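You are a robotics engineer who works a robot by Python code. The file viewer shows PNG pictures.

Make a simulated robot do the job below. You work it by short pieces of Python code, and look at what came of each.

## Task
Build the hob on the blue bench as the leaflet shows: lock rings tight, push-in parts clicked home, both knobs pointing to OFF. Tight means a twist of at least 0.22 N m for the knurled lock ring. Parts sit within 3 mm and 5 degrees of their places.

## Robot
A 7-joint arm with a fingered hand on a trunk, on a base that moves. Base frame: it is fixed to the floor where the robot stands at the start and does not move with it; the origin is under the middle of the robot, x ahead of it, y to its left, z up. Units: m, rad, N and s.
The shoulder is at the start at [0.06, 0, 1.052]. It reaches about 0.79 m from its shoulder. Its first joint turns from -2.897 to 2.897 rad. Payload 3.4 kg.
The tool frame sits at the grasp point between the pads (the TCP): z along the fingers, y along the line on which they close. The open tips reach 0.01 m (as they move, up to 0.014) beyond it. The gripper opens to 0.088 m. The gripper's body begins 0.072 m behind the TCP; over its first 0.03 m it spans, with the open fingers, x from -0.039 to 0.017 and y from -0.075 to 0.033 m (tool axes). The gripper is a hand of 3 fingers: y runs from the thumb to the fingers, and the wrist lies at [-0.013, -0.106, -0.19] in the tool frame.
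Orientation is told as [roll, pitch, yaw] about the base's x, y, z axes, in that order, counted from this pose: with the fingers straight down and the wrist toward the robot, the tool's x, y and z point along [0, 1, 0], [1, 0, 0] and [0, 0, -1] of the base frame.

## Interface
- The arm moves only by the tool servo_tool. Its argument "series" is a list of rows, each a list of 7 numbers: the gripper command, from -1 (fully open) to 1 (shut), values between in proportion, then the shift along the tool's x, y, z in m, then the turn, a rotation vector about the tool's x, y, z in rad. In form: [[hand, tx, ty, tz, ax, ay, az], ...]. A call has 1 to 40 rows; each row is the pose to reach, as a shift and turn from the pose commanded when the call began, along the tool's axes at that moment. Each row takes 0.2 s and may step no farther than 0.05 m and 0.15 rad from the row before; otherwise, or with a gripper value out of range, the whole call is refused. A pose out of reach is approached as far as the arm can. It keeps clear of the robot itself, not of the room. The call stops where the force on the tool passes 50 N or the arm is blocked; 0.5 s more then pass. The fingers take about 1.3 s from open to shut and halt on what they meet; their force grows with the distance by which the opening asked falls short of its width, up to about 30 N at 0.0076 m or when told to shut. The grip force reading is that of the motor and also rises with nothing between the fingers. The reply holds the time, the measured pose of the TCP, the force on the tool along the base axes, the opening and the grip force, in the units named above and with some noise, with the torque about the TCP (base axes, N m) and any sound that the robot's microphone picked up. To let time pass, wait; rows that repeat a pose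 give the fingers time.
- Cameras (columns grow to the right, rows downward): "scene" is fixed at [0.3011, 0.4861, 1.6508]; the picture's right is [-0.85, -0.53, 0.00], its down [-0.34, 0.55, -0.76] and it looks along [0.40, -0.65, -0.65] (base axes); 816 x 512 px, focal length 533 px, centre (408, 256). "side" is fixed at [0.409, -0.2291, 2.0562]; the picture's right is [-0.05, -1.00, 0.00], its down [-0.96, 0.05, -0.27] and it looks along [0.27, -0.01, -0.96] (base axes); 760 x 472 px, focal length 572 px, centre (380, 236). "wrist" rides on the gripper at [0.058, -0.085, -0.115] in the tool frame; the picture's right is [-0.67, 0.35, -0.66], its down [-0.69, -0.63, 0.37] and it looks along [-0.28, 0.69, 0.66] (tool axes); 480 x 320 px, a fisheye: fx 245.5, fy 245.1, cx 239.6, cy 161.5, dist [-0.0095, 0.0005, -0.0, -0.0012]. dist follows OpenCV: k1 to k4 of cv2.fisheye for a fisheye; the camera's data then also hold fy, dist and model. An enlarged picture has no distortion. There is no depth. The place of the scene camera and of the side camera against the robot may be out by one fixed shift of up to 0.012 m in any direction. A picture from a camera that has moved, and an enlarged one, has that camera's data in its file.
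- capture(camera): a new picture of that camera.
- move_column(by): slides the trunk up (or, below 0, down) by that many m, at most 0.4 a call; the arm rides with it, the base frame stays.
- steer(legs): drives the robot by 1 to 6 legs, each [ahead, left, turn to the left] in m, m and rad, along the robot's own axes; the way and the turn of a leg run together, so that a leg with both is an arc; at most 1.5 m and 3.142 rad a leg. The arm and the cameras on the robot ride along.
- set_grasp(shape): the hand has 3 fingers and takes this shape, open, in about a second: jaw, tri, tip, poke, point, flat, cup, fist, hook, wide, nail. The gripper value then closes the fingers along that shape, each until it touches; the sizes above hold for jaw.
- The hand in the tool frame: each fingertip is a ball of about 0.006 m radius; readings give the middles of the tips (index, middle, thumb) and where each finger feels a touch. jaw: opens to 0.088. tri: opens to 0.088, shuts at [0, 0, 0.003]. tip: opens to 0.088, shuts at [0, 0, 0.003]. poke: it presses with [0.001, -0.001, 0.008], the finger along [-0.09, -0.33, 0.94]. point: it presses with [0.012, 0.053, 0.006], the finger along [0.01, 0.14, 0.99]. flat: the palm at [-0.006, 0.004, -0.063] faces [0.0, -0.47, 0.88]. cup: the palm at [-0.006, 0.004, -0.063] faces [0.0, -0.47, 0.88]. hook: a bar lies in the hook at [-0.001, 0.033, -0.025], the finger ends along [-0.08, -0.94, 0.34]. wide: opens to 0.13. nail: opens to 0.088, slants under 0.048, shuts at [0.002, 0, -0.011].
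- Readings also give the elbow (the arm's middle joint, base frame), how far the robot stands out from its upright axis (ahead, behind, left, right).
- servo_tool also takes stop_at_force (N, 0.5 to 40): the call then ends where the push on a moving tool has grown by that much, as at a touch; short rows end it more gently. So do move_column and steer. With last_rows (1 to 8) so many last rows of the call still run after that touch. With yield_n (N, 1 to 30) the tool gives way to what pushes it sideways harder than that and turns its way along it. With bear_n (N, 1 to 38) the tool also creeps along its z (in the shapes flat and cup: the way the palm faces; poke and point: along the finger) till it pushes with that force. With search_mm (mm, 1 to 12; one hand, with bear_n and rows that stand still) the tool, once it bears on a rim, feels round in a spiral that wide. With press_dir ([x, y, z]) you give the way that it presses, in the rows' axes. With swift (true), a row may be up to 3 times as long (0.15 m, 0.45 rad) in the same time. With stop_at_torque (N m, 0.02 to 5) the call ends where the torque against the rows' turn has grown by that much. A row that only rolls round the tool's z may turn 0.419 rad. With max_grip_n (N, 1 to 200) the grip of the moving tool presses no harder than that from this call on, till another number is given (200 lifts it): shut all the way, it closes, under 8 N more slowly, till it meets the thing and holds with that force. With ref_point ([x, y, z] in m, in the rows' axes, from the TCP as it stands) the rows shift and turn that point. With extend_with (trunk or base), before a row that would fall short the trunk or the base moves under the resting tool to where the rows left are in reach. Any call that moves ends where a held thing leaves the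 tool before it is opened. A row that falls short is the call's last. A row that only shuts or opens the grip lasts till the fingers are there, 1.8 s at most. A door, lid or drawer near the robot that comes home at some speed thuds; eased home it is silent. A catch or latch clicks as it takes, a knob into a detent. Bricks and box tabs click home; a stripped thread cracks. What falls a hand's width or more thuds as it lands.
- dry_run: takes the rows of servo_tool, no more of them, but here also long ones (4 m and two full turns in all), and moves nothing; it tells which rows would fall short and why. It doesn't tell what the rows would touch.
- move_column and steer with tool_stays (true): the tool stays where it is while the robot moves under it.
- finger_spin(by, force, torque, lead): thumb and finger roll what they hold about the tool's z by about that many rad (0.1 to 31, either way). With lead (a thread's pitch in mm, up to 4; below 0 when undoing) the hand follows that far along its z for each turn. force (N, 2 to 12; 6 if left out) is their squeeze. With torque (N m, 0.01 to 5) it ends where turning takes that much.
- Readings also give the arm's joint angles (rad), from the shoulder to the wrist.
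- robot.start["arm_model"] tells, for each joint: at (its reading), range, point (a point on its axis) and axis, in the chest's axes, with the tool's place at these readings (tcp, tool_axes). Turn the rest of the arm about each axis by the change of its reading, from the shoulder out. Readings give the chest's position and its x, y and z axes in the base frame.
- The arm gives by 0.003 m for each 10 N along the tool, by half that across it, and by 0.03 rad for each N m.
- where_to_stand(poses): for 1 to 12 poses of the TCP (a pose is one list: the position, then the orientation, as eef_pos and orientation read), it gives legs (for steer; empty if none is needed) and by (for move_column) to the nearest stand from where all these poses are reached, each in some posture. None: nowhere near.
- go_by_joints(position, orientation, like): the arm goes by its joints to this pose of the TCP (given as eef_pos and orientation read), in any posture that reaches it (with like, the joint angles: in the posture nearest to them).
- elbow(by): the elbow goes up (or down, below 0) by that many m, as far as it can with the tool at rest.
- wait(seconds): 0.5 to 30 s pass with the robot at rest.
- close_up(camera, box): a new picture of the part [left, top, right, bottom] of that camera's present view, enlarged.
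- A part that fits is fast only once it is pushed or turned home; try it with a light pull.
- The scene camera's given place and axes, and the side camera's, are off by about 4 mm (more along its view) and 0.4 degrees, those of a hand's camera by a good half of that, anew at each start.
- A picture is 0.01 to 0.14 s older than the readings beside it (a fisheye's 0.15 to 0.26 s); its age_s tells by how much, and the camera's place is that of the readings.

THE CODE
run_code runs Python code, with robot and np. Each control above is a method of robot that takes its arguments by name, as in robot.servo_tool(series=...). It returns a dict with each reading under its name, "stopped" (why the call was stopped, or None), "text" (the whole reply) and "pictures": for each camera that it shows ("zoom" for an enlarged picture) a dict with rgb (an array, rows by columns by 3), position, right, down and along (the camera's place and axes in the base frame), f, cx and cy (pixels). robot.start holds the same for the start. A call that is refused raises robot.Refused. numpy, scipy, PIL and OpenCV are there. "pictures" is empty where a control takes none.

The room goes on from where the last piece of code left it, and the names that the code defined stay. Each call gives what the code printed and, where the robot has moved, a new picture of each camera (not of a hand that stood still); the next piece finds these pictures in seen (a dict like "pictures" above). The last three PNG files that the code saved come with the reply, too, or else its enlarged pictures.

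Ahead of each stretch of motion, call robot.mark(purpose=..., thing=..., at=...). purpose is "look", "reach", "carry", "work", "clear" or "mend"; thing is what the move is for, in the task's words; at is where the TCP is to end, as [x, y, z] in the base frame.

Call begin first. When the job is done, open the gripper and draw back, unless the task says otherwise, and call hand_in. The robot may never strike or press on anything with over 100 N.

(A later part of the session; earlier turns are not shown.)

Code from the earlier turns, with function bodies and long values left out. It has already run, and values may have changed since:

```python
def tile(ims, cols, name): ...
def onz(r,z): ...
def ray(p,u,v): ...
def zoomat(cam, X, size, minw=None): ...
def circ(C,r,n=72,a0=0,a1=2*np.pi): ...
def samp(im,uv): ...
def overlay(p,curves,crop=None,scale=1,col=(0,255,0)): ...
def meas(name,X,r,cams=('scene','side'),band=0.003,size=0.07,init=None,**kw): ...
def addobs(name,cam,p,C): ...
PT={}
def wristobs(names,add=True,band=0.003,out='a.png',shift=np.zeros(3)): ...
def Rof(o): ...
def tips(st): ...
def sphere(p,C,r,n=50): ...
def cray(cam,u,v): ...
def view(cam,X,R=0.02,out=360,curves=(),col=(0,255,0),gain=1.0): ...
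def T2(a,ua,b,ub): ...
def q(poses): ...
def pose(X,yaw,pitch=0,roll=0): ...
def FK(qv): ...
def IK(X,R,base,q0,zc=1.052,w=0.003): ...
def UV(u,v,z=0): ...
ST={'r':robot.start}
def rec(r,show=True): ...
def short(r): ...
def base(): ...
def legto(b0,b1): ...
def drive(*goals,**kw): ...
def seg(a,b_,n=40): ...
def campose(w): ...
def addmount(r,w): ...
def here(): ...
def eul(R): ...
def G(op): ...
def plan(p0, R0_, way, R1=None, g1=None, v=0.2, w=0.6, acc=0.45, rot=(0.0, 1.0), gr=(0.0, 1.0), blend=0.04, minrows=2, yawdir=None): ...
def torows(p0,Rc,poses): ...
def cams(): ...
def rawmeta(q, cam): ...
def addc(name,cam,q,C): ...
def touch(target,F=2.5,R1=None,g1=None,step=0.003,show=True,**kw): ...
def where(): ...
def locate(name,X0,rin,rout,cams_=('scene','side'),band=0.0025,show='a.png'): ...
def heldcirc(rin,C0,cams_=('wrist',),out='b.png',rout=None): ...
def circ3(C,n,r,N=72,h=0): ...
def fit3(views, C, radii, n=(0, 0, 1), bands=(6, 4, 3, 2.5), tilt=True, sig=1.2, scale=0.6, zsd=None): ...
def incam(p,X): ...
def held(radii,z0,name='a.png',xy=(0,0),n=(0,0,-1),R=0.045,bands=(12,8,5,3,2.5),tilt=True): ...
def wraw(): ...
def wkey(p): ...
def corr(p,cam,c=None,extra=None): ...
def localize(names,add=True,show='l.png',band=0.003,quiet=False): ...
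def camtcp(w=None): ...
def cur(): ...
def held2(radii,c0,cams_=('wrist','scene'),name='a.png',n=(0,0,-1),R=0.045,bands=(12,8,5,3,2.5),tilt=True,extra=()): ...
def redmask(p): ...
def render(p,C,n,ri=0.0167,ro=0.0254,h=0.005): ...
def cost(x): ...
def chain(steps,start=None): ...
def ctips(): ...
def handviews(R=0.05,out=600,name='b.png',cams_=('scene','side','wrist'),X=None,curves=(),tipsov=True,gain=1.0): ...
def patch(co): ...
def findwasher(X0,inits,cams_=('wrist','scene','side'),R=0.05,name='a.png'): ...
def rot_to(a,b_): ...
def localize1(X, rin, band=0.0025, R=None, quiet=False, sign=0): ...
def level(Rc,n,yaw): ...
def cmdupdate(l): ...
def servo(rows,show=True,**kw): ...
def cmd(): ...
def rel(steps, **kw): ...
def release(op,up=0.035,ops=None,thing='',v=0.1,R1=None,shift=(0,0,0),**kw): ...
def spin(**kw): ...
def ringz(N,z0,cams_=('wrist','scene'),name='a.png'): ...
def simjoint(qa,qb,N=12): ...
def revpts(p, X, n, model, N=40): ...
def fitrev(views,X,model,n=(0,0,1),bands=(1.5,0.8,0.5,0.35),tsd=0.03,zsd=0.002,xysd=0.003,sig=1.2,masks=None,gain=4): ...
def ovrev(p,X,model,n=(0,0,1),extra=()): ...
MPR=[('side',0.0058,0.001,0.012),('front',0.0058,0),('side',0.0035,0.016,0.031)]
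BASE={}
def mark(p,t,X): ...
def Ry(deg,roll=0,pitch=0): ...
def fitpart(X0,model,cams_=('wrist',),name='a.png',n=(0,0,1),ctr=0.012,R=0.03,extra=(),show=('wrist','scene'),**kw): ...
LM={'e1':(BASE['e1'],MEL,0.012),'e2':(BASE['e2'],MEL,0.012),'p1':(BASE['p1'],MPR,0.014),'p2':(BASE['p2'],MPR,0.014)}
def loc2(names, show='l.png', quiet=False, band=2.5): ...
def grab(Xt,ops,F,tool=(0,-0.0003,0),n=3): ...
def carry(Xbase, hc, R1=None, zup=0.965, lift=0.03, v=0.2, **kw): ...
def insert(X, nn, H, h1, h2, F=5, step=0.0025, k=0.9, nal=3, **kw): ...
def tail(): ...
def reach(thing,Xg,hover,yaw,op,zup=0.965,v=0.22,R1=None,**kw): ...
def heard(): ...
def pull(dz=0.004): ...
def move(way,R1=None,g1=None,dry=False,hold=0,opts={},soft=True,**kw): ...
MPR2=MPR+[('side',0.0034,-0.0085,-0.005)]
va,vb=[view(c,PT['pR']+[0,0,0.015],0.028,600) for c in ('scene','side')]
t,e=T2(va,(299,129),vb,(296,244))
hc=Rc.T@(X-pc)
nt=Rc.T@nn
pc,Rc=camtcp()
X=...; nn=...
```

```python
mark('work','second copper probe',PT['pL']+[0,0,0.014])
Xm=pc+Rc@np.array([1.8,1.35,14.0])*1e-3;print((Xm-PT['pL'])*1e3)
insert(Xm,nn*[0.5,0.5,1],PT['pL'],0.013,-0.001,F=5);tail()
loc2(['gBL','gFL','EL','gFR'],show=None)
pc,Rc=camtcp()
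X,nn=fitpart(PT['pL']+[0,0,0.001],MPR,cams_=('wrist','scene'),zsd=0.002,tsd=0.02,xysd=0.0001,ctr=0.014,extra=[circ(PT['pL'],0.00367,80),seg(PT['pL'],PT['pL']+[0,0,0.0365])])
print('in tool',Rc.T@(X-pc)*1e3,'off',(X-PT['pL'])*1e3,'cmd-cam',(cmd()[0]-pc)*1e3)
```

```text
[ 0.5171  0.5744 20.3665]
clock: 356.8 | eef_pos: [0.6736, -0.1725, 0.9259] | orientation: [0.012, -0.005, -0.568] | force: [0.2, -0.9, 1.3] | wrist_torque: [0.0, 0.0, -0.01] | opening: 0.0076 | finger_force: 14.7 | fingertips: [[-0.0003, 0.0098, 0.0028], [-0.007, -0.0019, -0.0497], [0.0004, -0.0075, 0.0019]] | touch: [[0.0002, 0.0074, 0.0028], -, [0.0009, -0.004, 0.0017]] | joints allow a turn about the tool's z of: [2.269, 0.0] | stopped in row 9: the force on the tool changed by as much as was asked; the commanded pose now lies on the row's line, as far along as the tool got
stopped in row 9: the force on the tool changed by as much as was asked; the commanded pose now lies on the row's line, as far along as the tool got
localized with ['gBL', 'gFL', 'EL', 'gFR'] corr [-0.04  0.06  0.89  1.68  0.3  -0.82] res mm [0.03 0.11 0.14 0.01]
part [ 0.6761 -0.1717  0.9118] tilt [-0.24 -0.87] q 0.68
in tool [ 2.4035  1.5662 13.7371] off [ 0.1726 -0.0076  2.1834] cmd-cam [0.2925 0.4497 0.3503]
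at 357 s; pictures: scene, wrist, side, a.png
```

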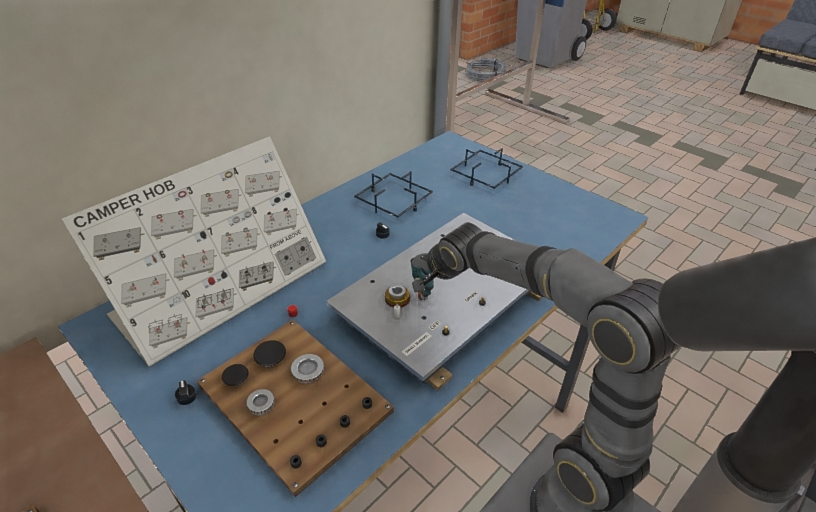

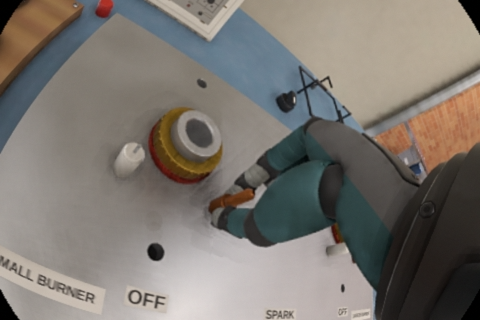

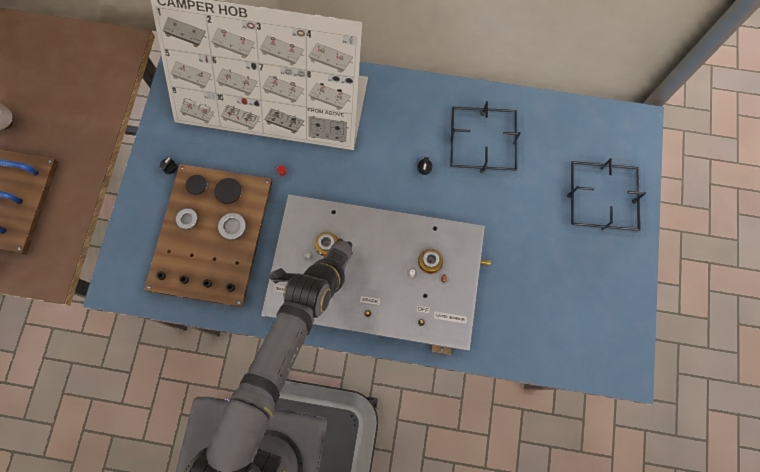

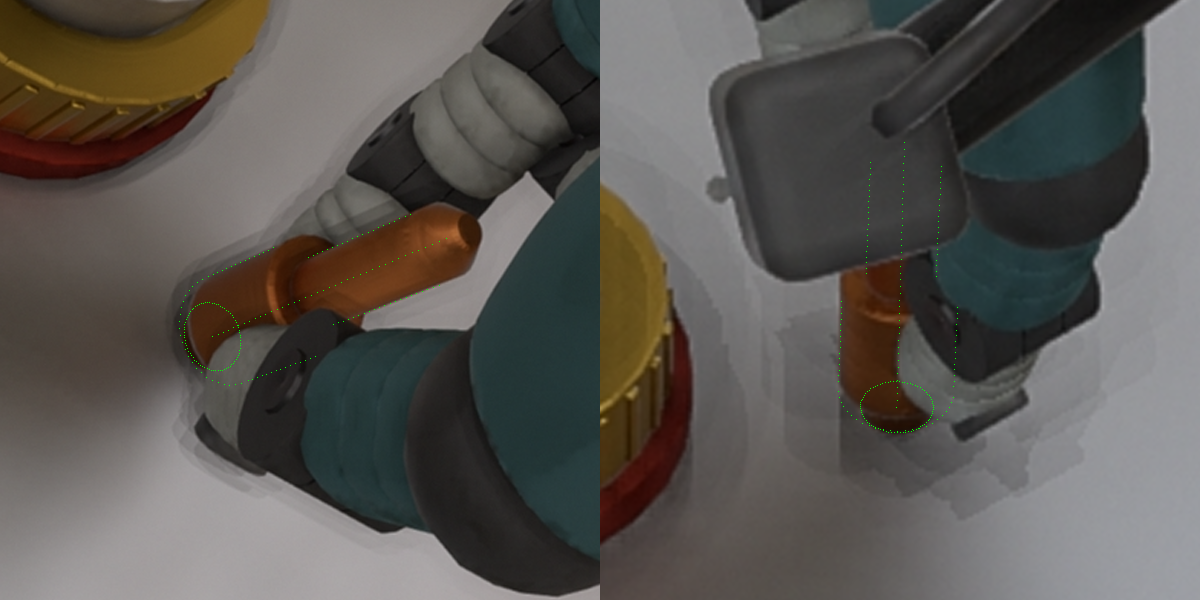

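```python
rel([([0,0,-0.0015*i],None) for i in range(1,6)],stop_at_force=14);tail()
if heard(): pull(0.0018+max(ST['r']['force'][2],0)*0.0007)
loc2(['gBL','gFL','EL','gFR'],show=None)
pc,Rc=camtcp()
X,nn=fitpart(PT['pL'],MPR,cams_=('wrist',),zsd=0.002,tsd=0.02,xysd=0.0001,ctr=0.014,extra=[seg(PT['pL'],PT['pL']+[0,0,0.0365])])
print('in tool',Rc.T@(X-pc)*1e3,'off',(X-PT['pL'])*1e3,'cmd-cam',(cmd()[0]-pc)*1e3)
```

```text
clock: 358.5 | eef_pos: [0.6749, -0.1737, 0.9228] | orientation: [0.01, -0.008, -0.563] | force: [2.3, -0.6, 3.1] | wrist_torque: [0.01, -0.06, -0.01] | opening: 0.0084 | finger_force: 15.3 | fingertips: [[0.001, 0.0096, 0.0035], [-0.007, -0.0019, -0.0497], [-0.0049, -0.0068, 0.0008]] | touch: [[0.0006, 0.0072, 0.0023], -, [-0.0009, -0.004, 0.0008]] | joints allow a turn about the tool's z of: [2.269, 0.0]

localized with ['gBL', 'gFL', 'EL', 'gFR'] corr [ 0.78  1.48 -0.01  2.37  0.11 -0.41] res mm [0.07 0.1  0.16 0.02]
part [ 0.6762 -0.1717  0.9112] tilt [1.83 1.07] q 0.85
in tool [ 2.2953  0.589  10.5674] off [0.2929 0.0279 1.5619] cmd-cam [-0.2338  0.2545 -1.7834]
at 358 s; pictures: scene, wrist, side, a.png
```

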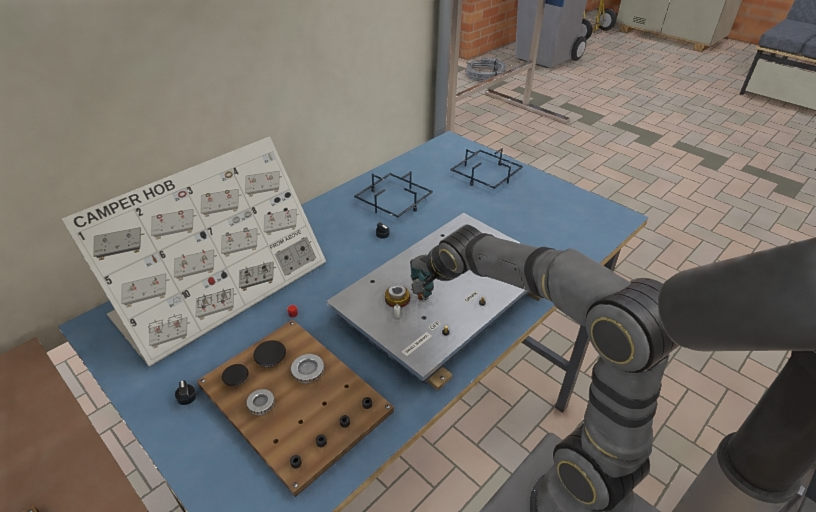

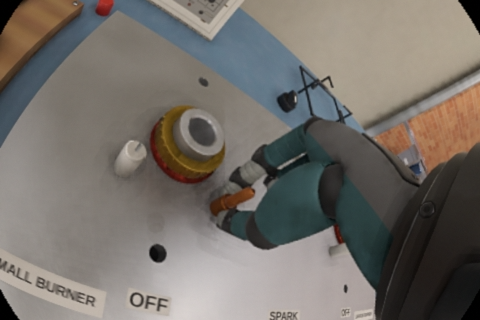

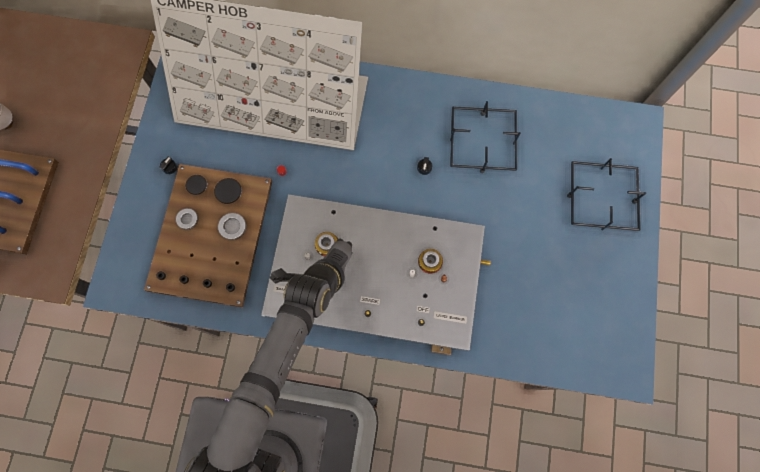

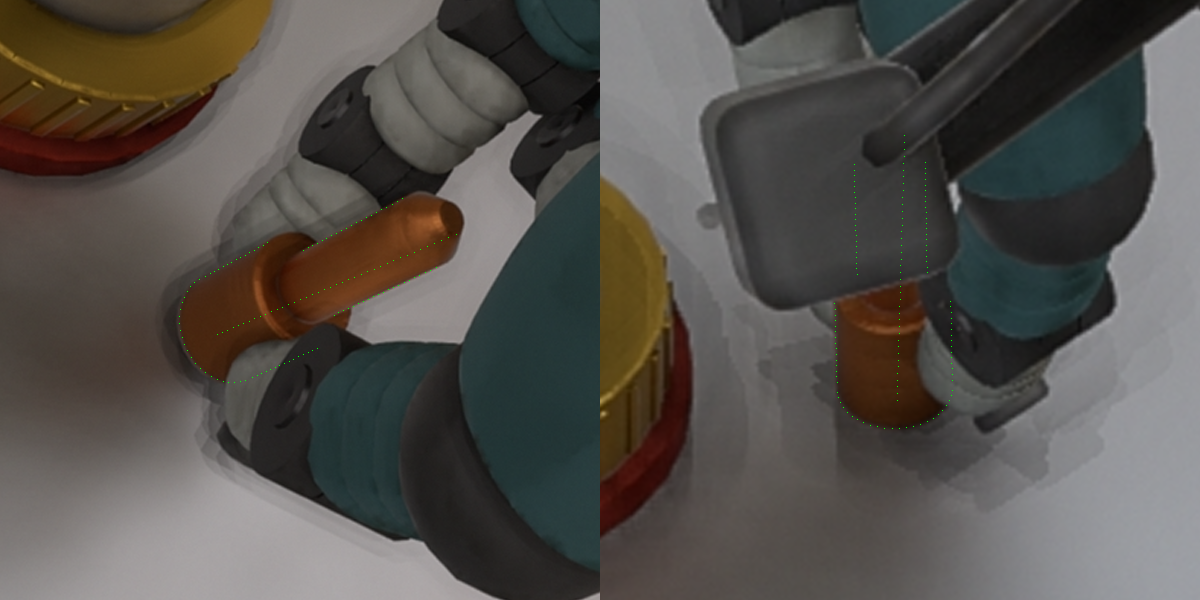

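```python
mark('mend','second copper probe',PT['pL']+[0,0,0.022])
pc,Rc=cur();p0,_=cmd();tg=PT['pL']+[0,0,0.0275]-Rc@np.array([0.0004,-0.0002,0])
d=tg-(pc*[1,1,0]+[0,0,p0[2]]);print(d)
rel([([0,0,0.0012],G(0.018)),(d*[0.6,0.6,0.4],G(0.018)),(d*[1,1,0.8],G(0.018)),(d*[1,1,0.97],G(0.018)),(d,G(0.018))],max_grip_n=8)
loc2(['gBL','gFL','EL','gFR'],show=None)
pc,Rc=camtcp()
X,nn=fitpart(PT['pL']+[0,0,0.0015],MPR,cams_=('wrist',),zsd=0.002,tsd=0.02,xysd=0.0001,ctr=0.018,extra=[seg(PT['pL'],PT['pL']+[0,0,0.038])])
print('in tool',Rc.T@(X-pc)*1e3,'stem at tips',Rc.T@(X+nn*0.022-pc)*1e3,'off',(X-PT['pL'])*1e3,'cmd-cam',(cmd()[0]-pc)*1e3)
```

```text
[0.0015 0.0012 0.0172]
clock: 360.1 | eef_pos: [0.6751, -0.1724, 0.9361] | orientation: [0.01, -0.005, -0.564] | force: [0.3, -0.2, -0.2] | wrist_torque: [-0.01, -0.04, 0.03] | opening: 0.0179 | finger_force: 0.0 | fingertips: [[0.0004, 0.0147, 0.0026], [-0.007, -0.003, -0.0416], [-0.0002, -0.0151, 0.0024]] | joints allow a turn about the tool's z of: [2.269, 0.0] | heard: snap
localized with ['gBL', 'gFL', 'EL', 'gFR'] corr [-1.48  1.42 -0.33  1.47 -0.07 -0.97] res mm [0.07 0.08 0.2  0.02]
part [ 0.676  -0.1716  0.9107] tilt [-0.22 -0.54] q 0.79
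in tool [ 0.8528  0.431  25.596 ] stem at tips [0.8536 0.5674 3.5964] off [0.0661 0.0475 1.0742] cmd-cam [0.5373 0.2318 0.4855]
at 360 s; pictures: scene, wrist, side, a.png
```

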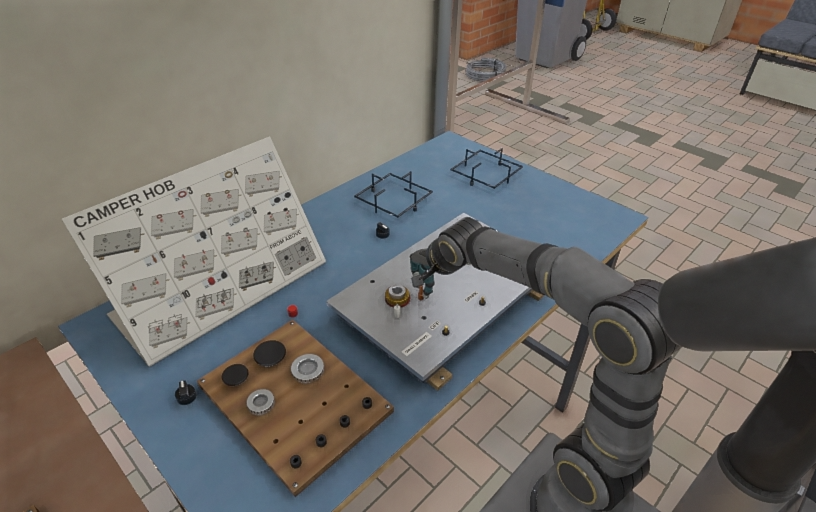

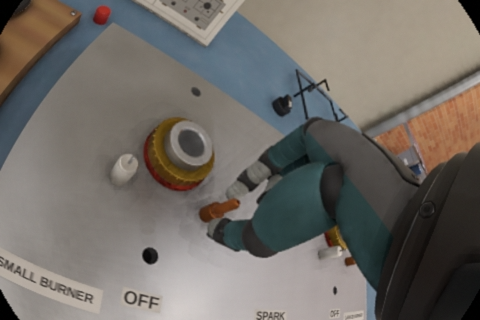

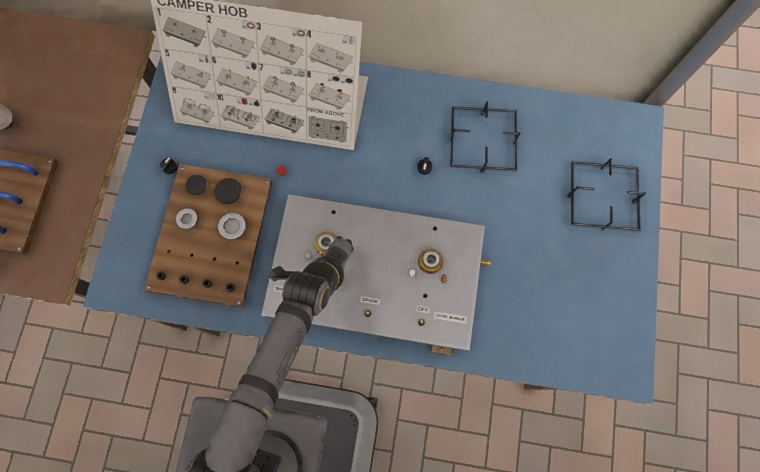

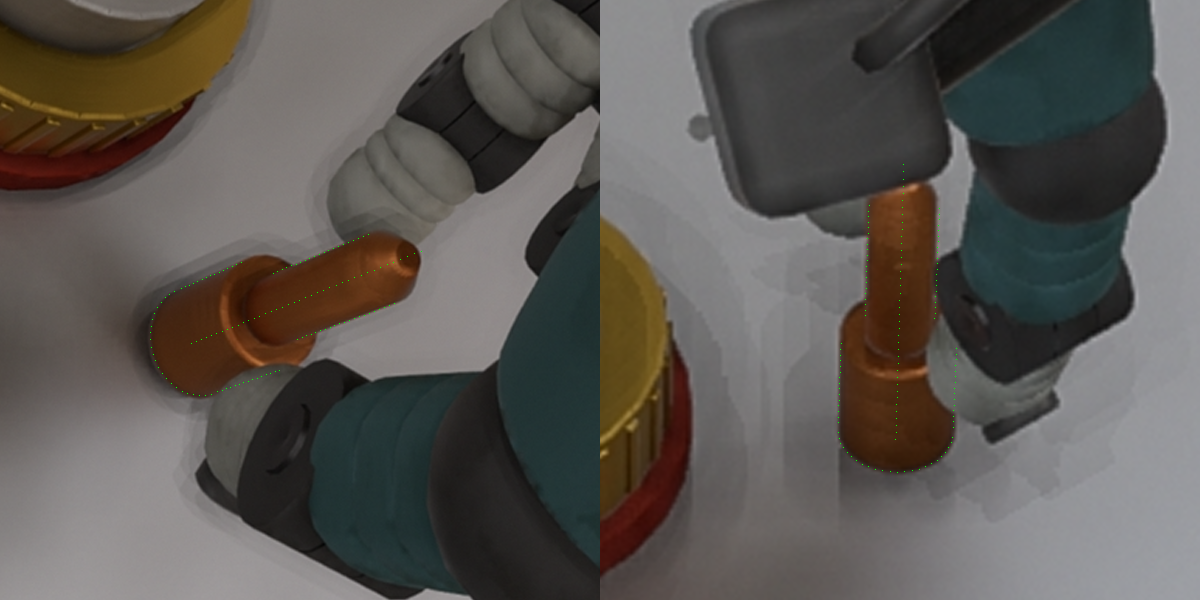

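```python
mark('work','second copper probe',PT['pL']+[0,0,0.021])
d=Rc@np.array([0.0002,0.0005,0])
rel([(d+[0,0,-0.001],G(0.009)),(d+[0,0,-0.001],G(0.001))],max_grip_n=8)
print(ST['r']['opening'],ST['r']['finger_force'])
rel([([0,0,-0.0015*i],None) for i in range(1,8)],stop_at_force=11);tail()
loc2(['gBL','gFL','EL','gFR'],show=None)
pc,Rc=camtcp()
X,nn=fitpart(PT['pL']+[0,0,0.0005],MPR,cams_=('wrist',),zsd=0.002,tsd=0.02,xysd=0.0001,ctr=0.018,extra=[seg(PT['pL'],PT['pL']+[0,0,0.038])])
print('in tool',Rc.T@(X-pc)*1e3,'off',(X-PT['pL'])*1e3,'cmd-cam',(cmd()[0]-pc)*1e3)
```

```text
clock: 362.0 | eef_pos: [0.6757, -0.1726, 0.9354] | orientation: [0.01, -0.005, -0.564] | force: [1.0, -0.8, 0.8] | wrist_torque: [-0.01, -0.01, 0.0] | opening: 0.0047 | finger_force: 8.2 | fingertips: [[0.0002, 0.0063, 0.0032], [-0.0068, -0.004, -0.0446], [-0.0005, -0.0083, 0.002]] | touch: [[0.001, 0.0036, 0.0028], -, [0.0016, -0.0043, 0.0019]] | joints allow a turn about the tool's z of: [2.269, 0.0]
0.0047 8.2
clock: 364.2 | eef_pos: [0.6765, -0.172, 0.9326] | orientation: [0.013, -0.017, -0.566] | force: [0.5, -0.4, 2.3] | wrist_torque: [-0.02, 0.01, 0.0] | opening: 0.0053 | finger_force: 7.8 | fingertips: [[0.0012, 0.0069, 0.0033], [-0.0075, -0.0027, -0.0483], [-0.0005, -0.0083, 0.002]] | touch: [[0.0007, 0.0028, 0.0031], -, [0.0002, -0.0028, 0.0022]] | joints allow a turn about the tool's z of: [2.269, 0.0] | stopped in row 7: the force on the tool changed by as much as was asked; the commanded pose now lies on the row's line, as far along as the tool got
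stopped in row 7: the force on the tool changed by as much as was asked; the commanded pose now lies on the row's line, as far along as the tool got
localized with ['gBL', 'gFL', 'EL', 'gFR'] corr [0.46 1.05 0.43 1.14 0.5  0.1 ] res mm [0.06 0.1  0.15 0.02]
part [ 0.6759 -0.1715  0.9093] tilt [ 0.7  -0.59] q 0.77
in tool [-0.1003 -1.0123 22.7559] off [ 0.0206  0.1371 -0.4025] cmd-cam [ 0.0537  0.0913 -0.3516]
at 364 s; pictures: scene, wrist, side, a.png
```

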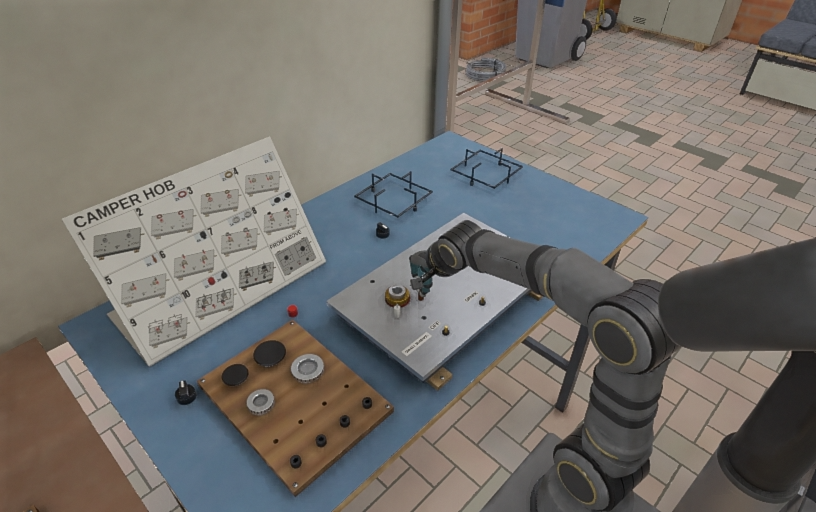

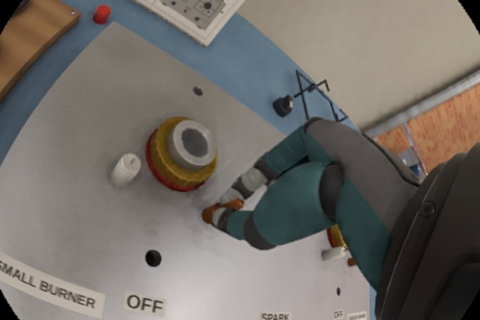

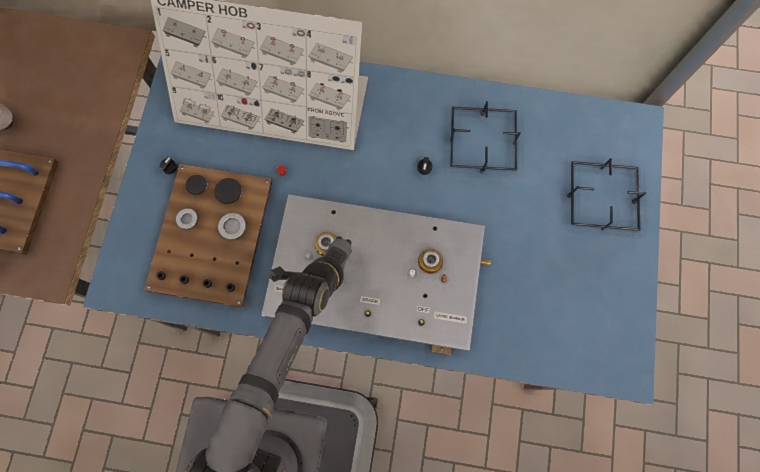

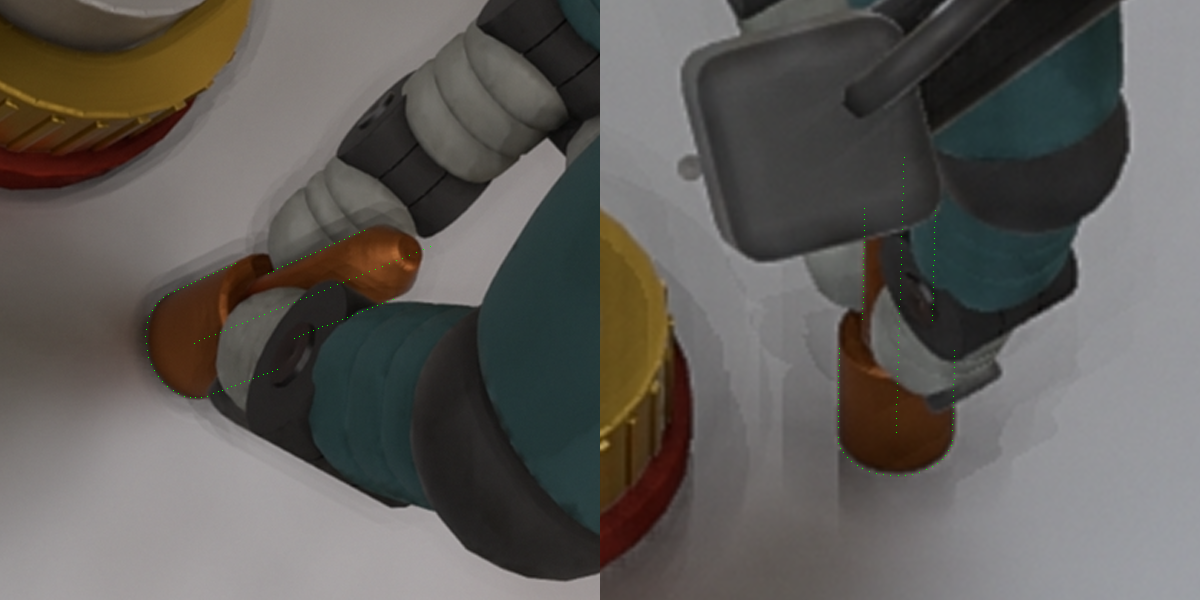

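```python
pull(0.0032)
loc2(['gBL','gFL','EL','gFR'],show=None)
pc,Rc=camtcp()
X,nn=fitpart(PT['pL']+[0,0,0.0005],MPR,cams_=('wrist',),zsd=0.002,tsd=0.02,xysd=0.0001,ctr=0.018,extra=[seg(PT['pL'],PT['pL']+[0,0,0.038])])
print('in tool',Rc.T@(X-pc)*1e3,'off',(X-PT['pL'])*1e3,'cmd-cam',(cmd()[0]-pc)*1e3)
```

```text
clock: 365.0 | eef_pos: [0.6759, -0.1717, 0.9336] | orientation: [0.007, -0.003, -0.566] | force: [0.7, -0.3, 0.5] | mean force: [0.62, -1.42, 0.31] | wrist_torque: [0.0, -0.01, 0.0] | opening: 0.005 | finger_force: 7.9 | fingertips: [[0.0012, 0.0069, 0.0033], [-0.0075, -0.0027, -0.0483], [-0.0005, -0.0083, 0.002]] | touch: [[-0.0004, 0.0042, 0.0027], -, [0.0, -0.0024, 0.0024]] | joints allow a turn about the tool's z of: [2.269, 0.0]

rose 1.0 mm
localized with ['gBL', 'gFL', 'EL', 'gFR'] corr [ 0.25  0.96  0.43  1.    0.49 -1.76] res mm [0.03 0.12 0.16 0.01]
part [ 0.6759 -0.1716  0.909 ] tilt [ 0.68 -1.52] q 0.68
in tool [-0.151  -0.1081 24.0859] off [ 0.0081  0.0482 -0.6732] cmd-cam [ 0.2716 -0.1635  1.1614]
at 365 s; pictures: scene, wrist, side, a.png
```

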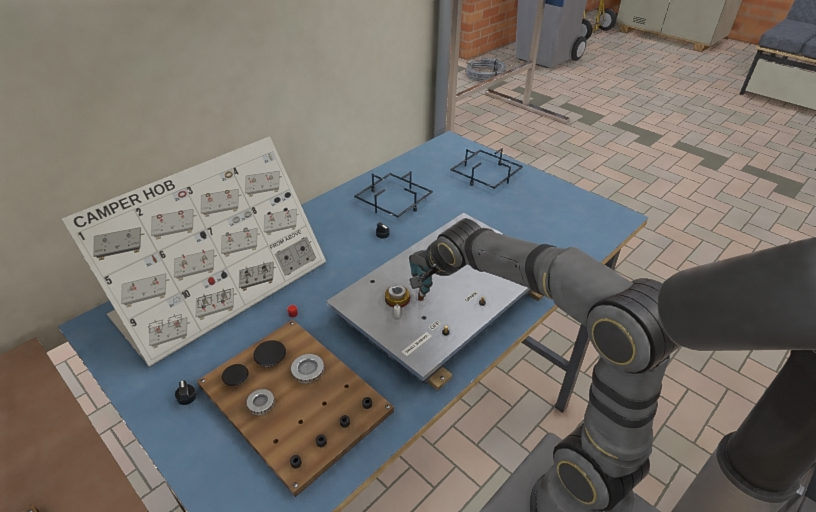

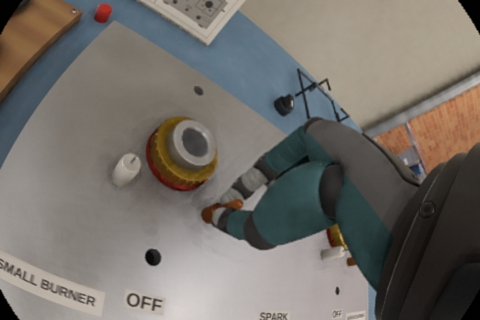

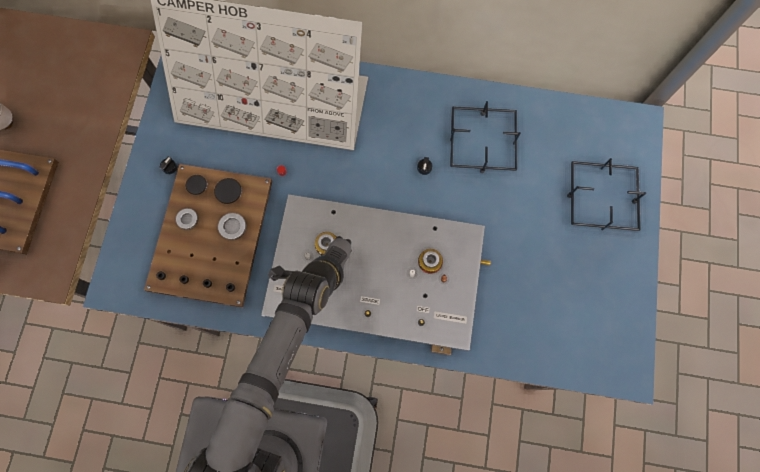

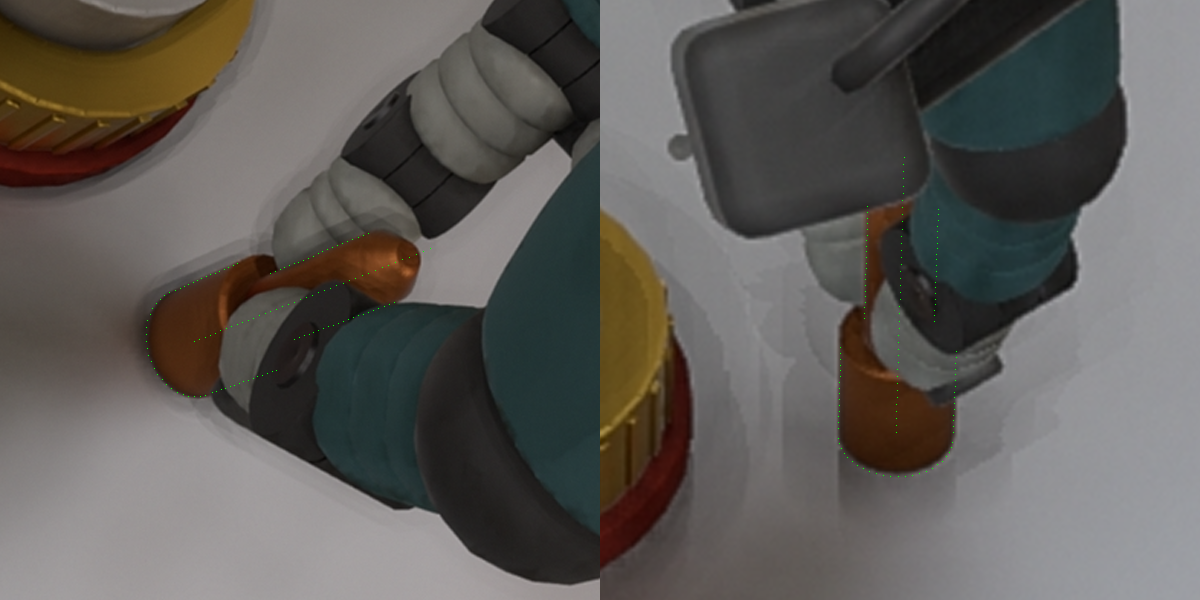

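```python
pull(0.003)
loc2(['gBL','gFL','EL','gFR'],show=None)
pc,Rc=camtcp()
X,nn=fitpart(PT['pL']+[0,0,0.0],MPR,cams_=('wrist',),zsd=0.002,tsd=0.02,xysd=0.0001,ctr=0.018,extra=[seg(PT['pL'],PT['pL']+[0,0,0.038])])
print('in tool',Rc.T@(X-pc)*1e3,'off',(X-PT['pL'])*1e3,'cmd-cam',(cmd()[0]-pc)*1e3)
```

```text
clock: 366.1 | eef_pos: [0.6759, -0.171, 0.9363] | orientation: [0.007, -0.003, -0.566] | force: [-0.1, -0.7, -2.2] | mean force: [0.39, -0.89, -2.92] | wrist_torque: [-0.03, -0.03, 0.0] | opening: 0.0049 | finger_force: 8.1 | fingertips: [[0.0007, 0.007, 0.004], [-0.0075, -0.0027, -0.0483], [0.0014, -0.0081, 0.002]] | touch: [[-0.0001, 0.0039, 0.0035], -, [-0.0001, -0.0029, 0.0014]] | joints allow a turn about the tool's z of: [2.094, -2.443]

rose 2.7 mm
localized with ['gBL', 'gFL', 'EL', 'gFR'] corr [ 0.01  0.2   0.23  1.48  0.81 -1.06] res mm [0.05 0.1  0.17 0.02]
part [ 0.6759 -0.1716  0.909 ] tilt [-0.21 -0.22] q 0.78
in tool [-0.8387  0.8151 26.5084] off [ 0.0166  0.07   -0.651 ] cmd-cam [ 0.581  -0.9313  1.7916]
at 366 s; pictures: scene, wrist, side, a.png
```

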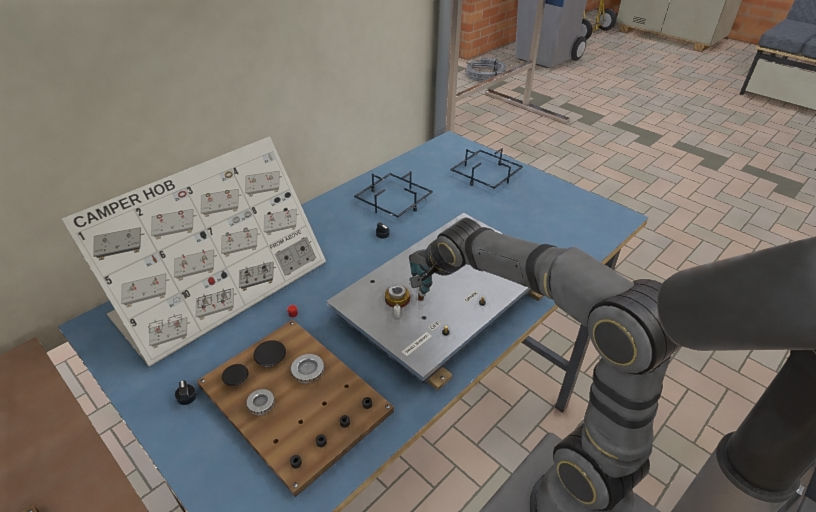

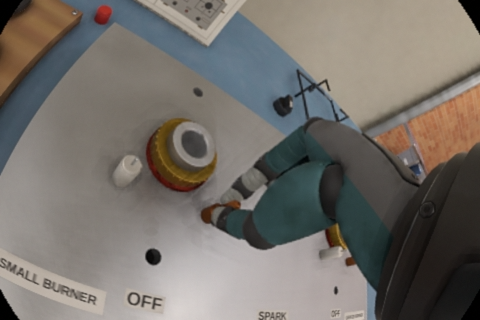

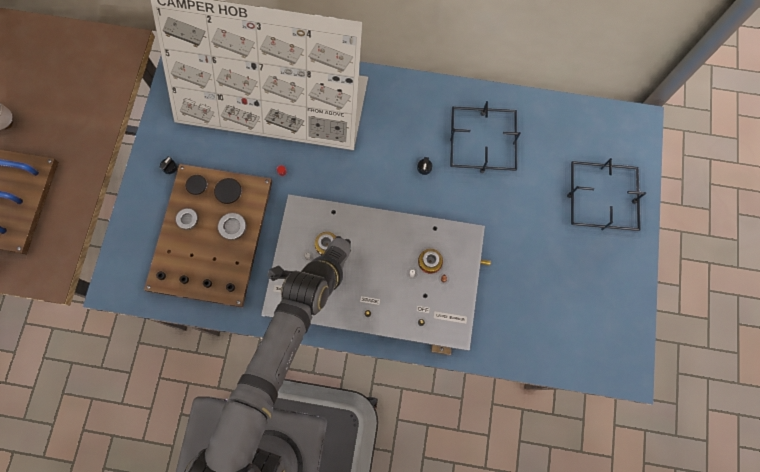

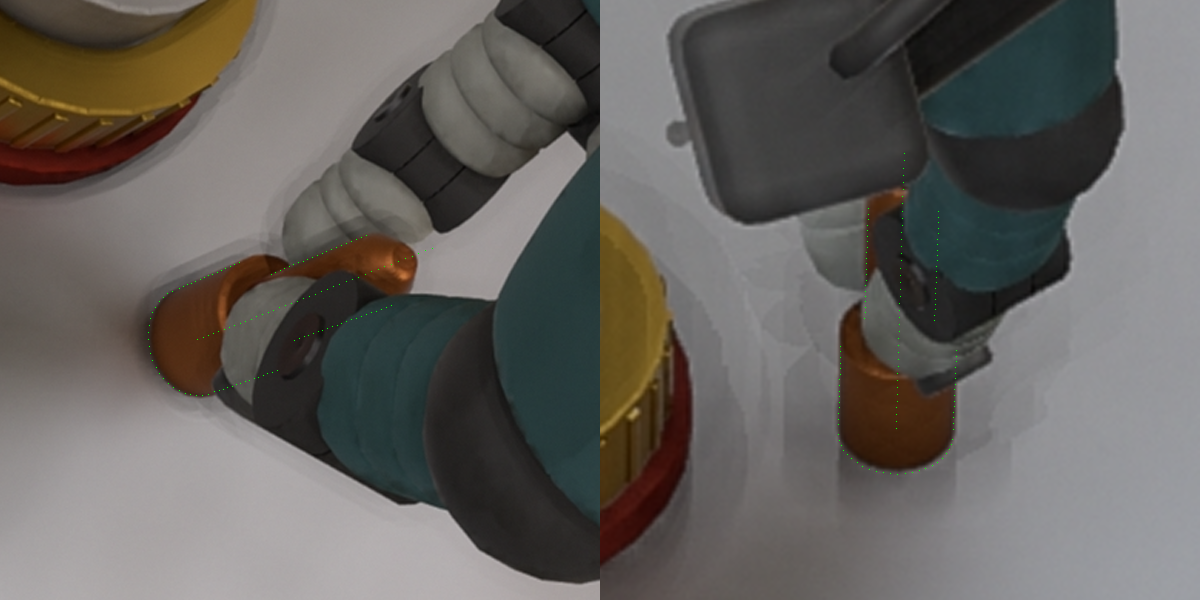

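```python
release(0.021,up=0.028,thing='second copper probe',v=0.12)
Xg=PT['pR']+[0.0007,0.0017,0.027]
mark('mend','right copper probe',Xg);p0,_=cmd()
move([np.r_[Xg[:2],0.975],Xg+[0,0,0.004]],R1=Ry(-60),rot=(0,0.75),v=0.2,blend=[(0.08,0.02)])
LM['PL']=(PT['pL']+[0,0,-0.0005],MPR,0.014)
loc2(['gFR','gBR','ER','gBL','gFL','EL'])
pc,Rc=camtcp()
X,nn=fitpart(PT['pR']+[0,0.0003,0.0],MPR,n=(0.03,0.07,1),cams_=('wrist','scene'),zsd=0.001,tsd=0.04,xysd=0.0005,ctr=0.018,extra=[seg(PT['pR'],PT['pR']+[0,0,0.0365])])
print('stem at tips',Rc.T@(X+nn*0.0235-pc)*1e3,'off',(X-PT['pR'])*1e3,'cmd-cam',(cmd()[0]-pc)*1e3)
```

```text
clock: 368.3 | eef_pos: [0.6742, -0.1713, 0.9657] | orientation: [0.007, -0.003, -0.566] | force: [-0.6, -0.5, -0.2] | wrist_torque: [0.0, 0.0, 0.0] | opening: 0.0217 | finger_force: 0.2 | fingertips: [[-0.001, 0.0161, 0.0033], [-0.0069, -0.0039, -0.0405], [0.0001, -0.0167, 0.0037]] | joints allow a turn about the tool's z of: [2.094, -2.269]
clock: 371.5 | eef_pos: [0.6309, -0.3813, 0.9436] | orientation: [0.002, -0.002, -1.257] | force: [-0.5, 0.0, 1.2] | wrist_torque: [0.01, 0.01, 0.01] | opening: 0.0216 | finger_force: 0.1 | fingertips: [[-0.001, 0.0161, 0.0033], [-0.0069, -0.0039, -0.0405], [0.0001, -0.0167, 0.0037]] | joints allow a turn about the tool's z of: [1.222, -1.92]
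localized with ['gFR', 'gBR', 'ER'] corr [-0.84  0.12  0.03  0.08  0.17 -0.86] res mm [0.12 0.04 0.14]
part [ 0.6296 -0.3824  0.9099] tilt [0.74 1.71] q 0.72
stem at tips [0.21   0.7064 8.5033] off [0.3106 0.3777 0.2833] cmd-cam [ 0.8357 -0.0582 -0.283 ]
at 371 s; pictures: scene, wrist, side, l.png, a.png
```

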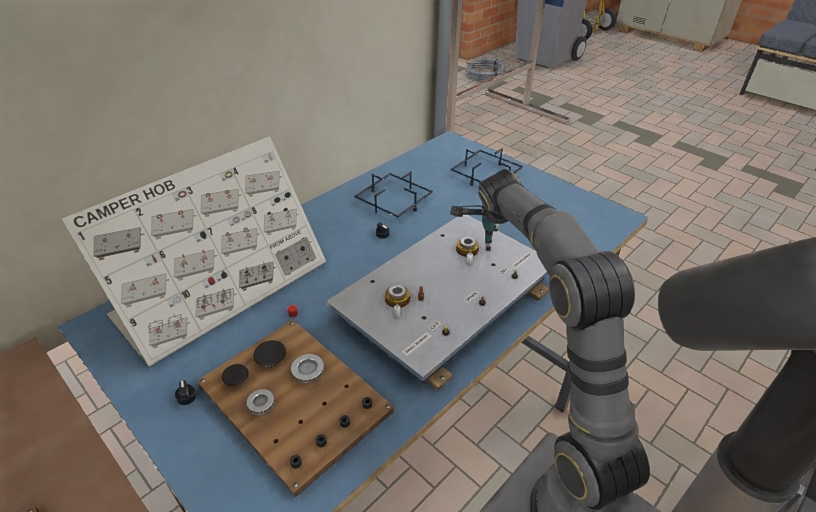

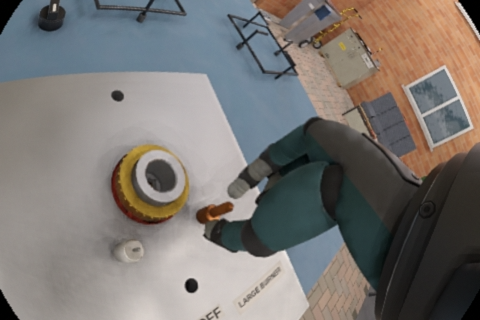

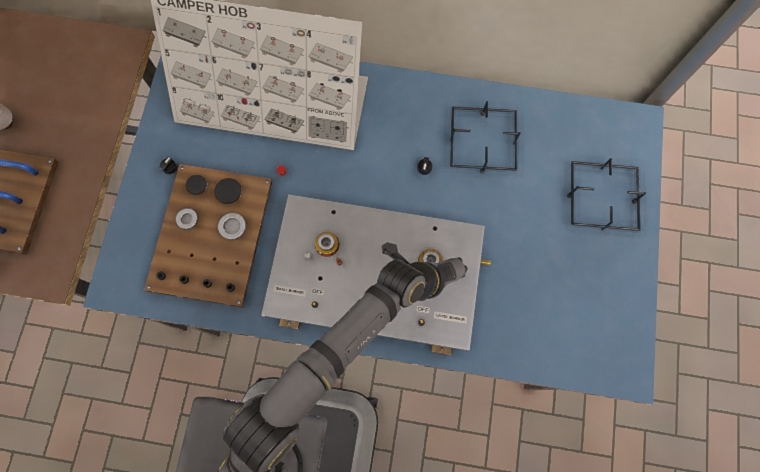

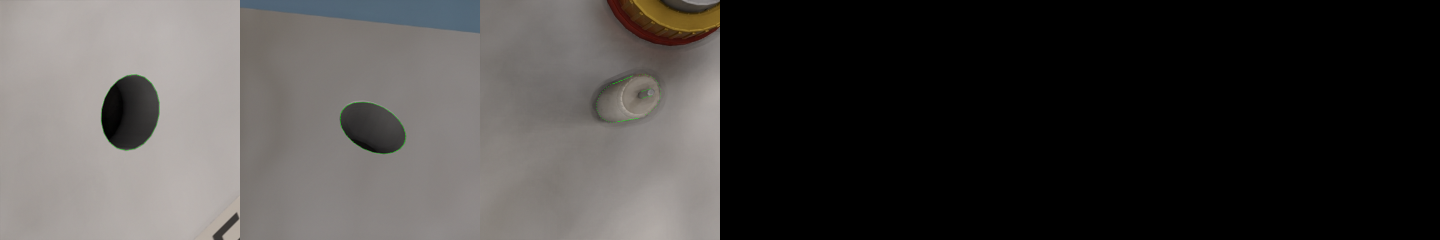

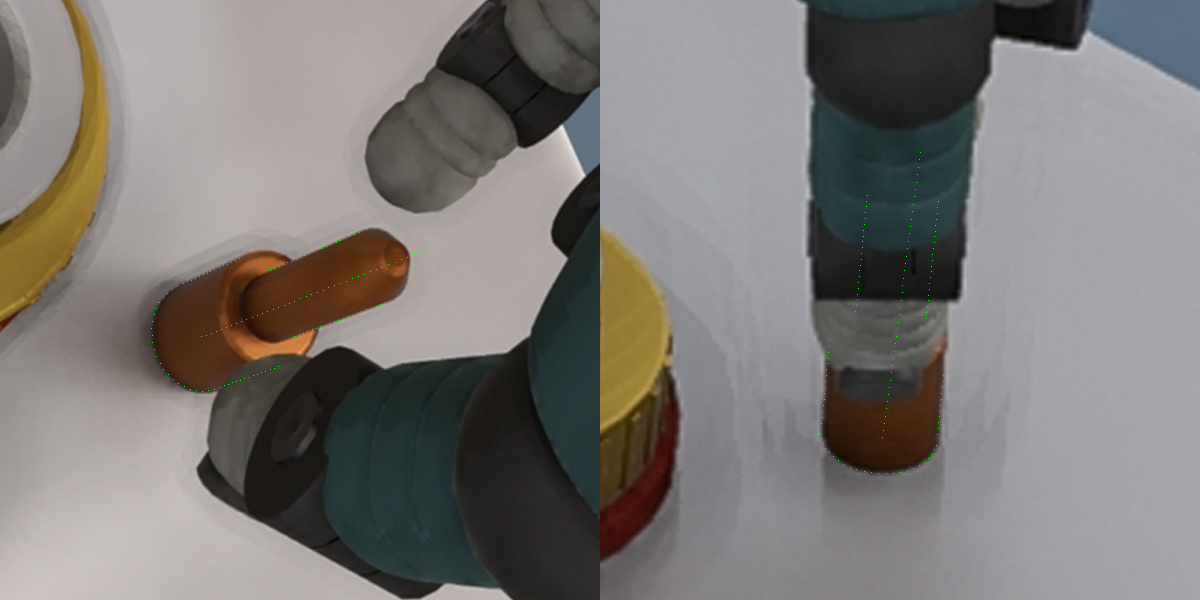

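```python
pw_=view('wrist',PT['pR']+[0,0.0003,0.018],0.03,600);print('tip',(onz(pw_,396,260,PT['pR'][2]+0.0365)-PT['pR'])*1e3)
grab(PT['pR']+[0.0006,0.0015,0.0265],[0.009,0.001],8,tool=(0.0002,-0.0004,0),n=2)
s_=np.array([-0.0008,-0.0019,0])
rel([(s_*0.5,None),(s_,None)]+[(s_+[0,0,-0.0015*i],None) for i in range(1,7)],stop_at_force=10);tail()
loc2(['gFR','gBR','ER'],show=None)
pc,Rc=camtcp()
pw_=view('wrist',PT['pR']+[0,0,0.018],0.03,600);ps_=view('scene',PT['pR']+[0,0,0.018],0.03,600)
tile([ovrev(p,PT['pR']+[0,0,-0.0005],MPR+[('all',0.0015,0.0362)]) for p in (pw_,ps_)],2,'a.png')
print(Rc.T@(PT['pR']+[0,0,0.02]-pc)*1e3)
```

```text
Traceback (most recent call last):
  File "code135", line 2, in <module>
    pw_=view('wrist',PT['pR']+[0,0.0003,0.018],0.03,600);print('tip',(onz(pw_,396,260,PT['pR'][2]+0.0365)-PT['pR'])*1e3)
                                                                      ~~~^^^^^^^^^^^^^^^^^^^^^^^^^^^^^^^^
TypeError: onz() takes 2 positional arguments but 4 were given
at 371 s; pictures: 1626_zoom.png
```

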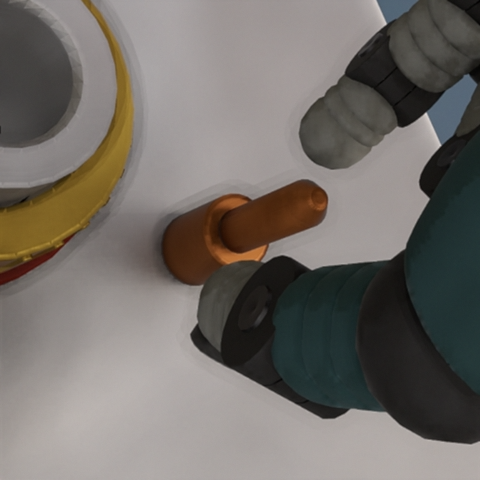

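```python
print('tip',(onz(ray(pw_,396,260),PT['pR'][2]+0.0365)-PT['pR'])*1e3)
grab(PT['pR']+[0.0006,0.0015,0.0265],[0.009,0.001],8,tool=(0.0002,-0.0004,0),n=2)
s_=np.array([-0.0008,-0.0019,0])
rel([(s_*0.5,None),(s_,None)]+[(s_+[0,0,-0.0015*i],None) for i in range(1,7)],stop_at_force=10);tail()
loc2(['gFR','gBR','ER'],show=None)
pc,Rc=camtcp()
pw_=view('wrist',PT['pR']+[0,0,0.018],0.03,600);ps_=view('scene',PT['pR']+[0,0,0.018],0.03,600)
tile([ovrev(p,PT['pR']+[0,0,-0.0005],MPR+[('all',0.0015,0.0362)]) for p in (pw_,ps_)],2,'a.png')
print(Rc.T@(PT['pR']+[0,0,0.02]-pc)*1e3)
```

```text
tip [ 1.0924  3.0707 36.5   ]
shift [ 0.37 -0.64 -5.77]
clock: 373.6 | eef_pos: [0.6304, -0.3818, 0.9355] | orientation: [0.002, -0.002, -1.257] | force: [-0.2, -0.4, 0.2] | mean force: [0.0, 0.0, -0.01] | wrist_torque: [-0.02, -0.04, -0.02] | opening: 0.0063 | finger_force: 6.4 | fingertips: [[0.0015, 0.0071, 0.0033], [-0.0069, -0.0034, -0.0421], [0.0002, -0.0079, 0.002]] | touch: [[0.0006, 0.0031, 0.0024], -, [-0.0002, -0.0049, 0.002]] | joints allow a turn about the tool's z of: [1.222, -1.92]
clock: 375.6 | eef_pos: [0.6303, -0.3837, 0.9323] | orientation: [0.006, -0.008, -1.259] | force: [0.9, 1.2, 8.8] | wrist_torque: [0.01, -0.03, -0.03] | opening: 0.0047 | finger_force: 7.9 | fingertips: [[0.0012, 0.0063, 0.0025], [-0.0073, -0.002, -0.0492], [0.0002, -0.0079, 0.002]] | touch: [[0.0011, 0.0032, 0.004], -, [-0.0006, -0.0027, 0.0025]] | joints allow a turn about the tool's z of: [1.396, -1.92]

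localized with ['gFR', 'gBR', 'ER'] corr [ 1.18 -0.24  1.08  0.18 -0.13  0.01] res mm [0.1  0.04 0.18]
[-0.0899 -1.3809  2.4745]
at 376 s; pictures: scene, wrist, side, a.png
```

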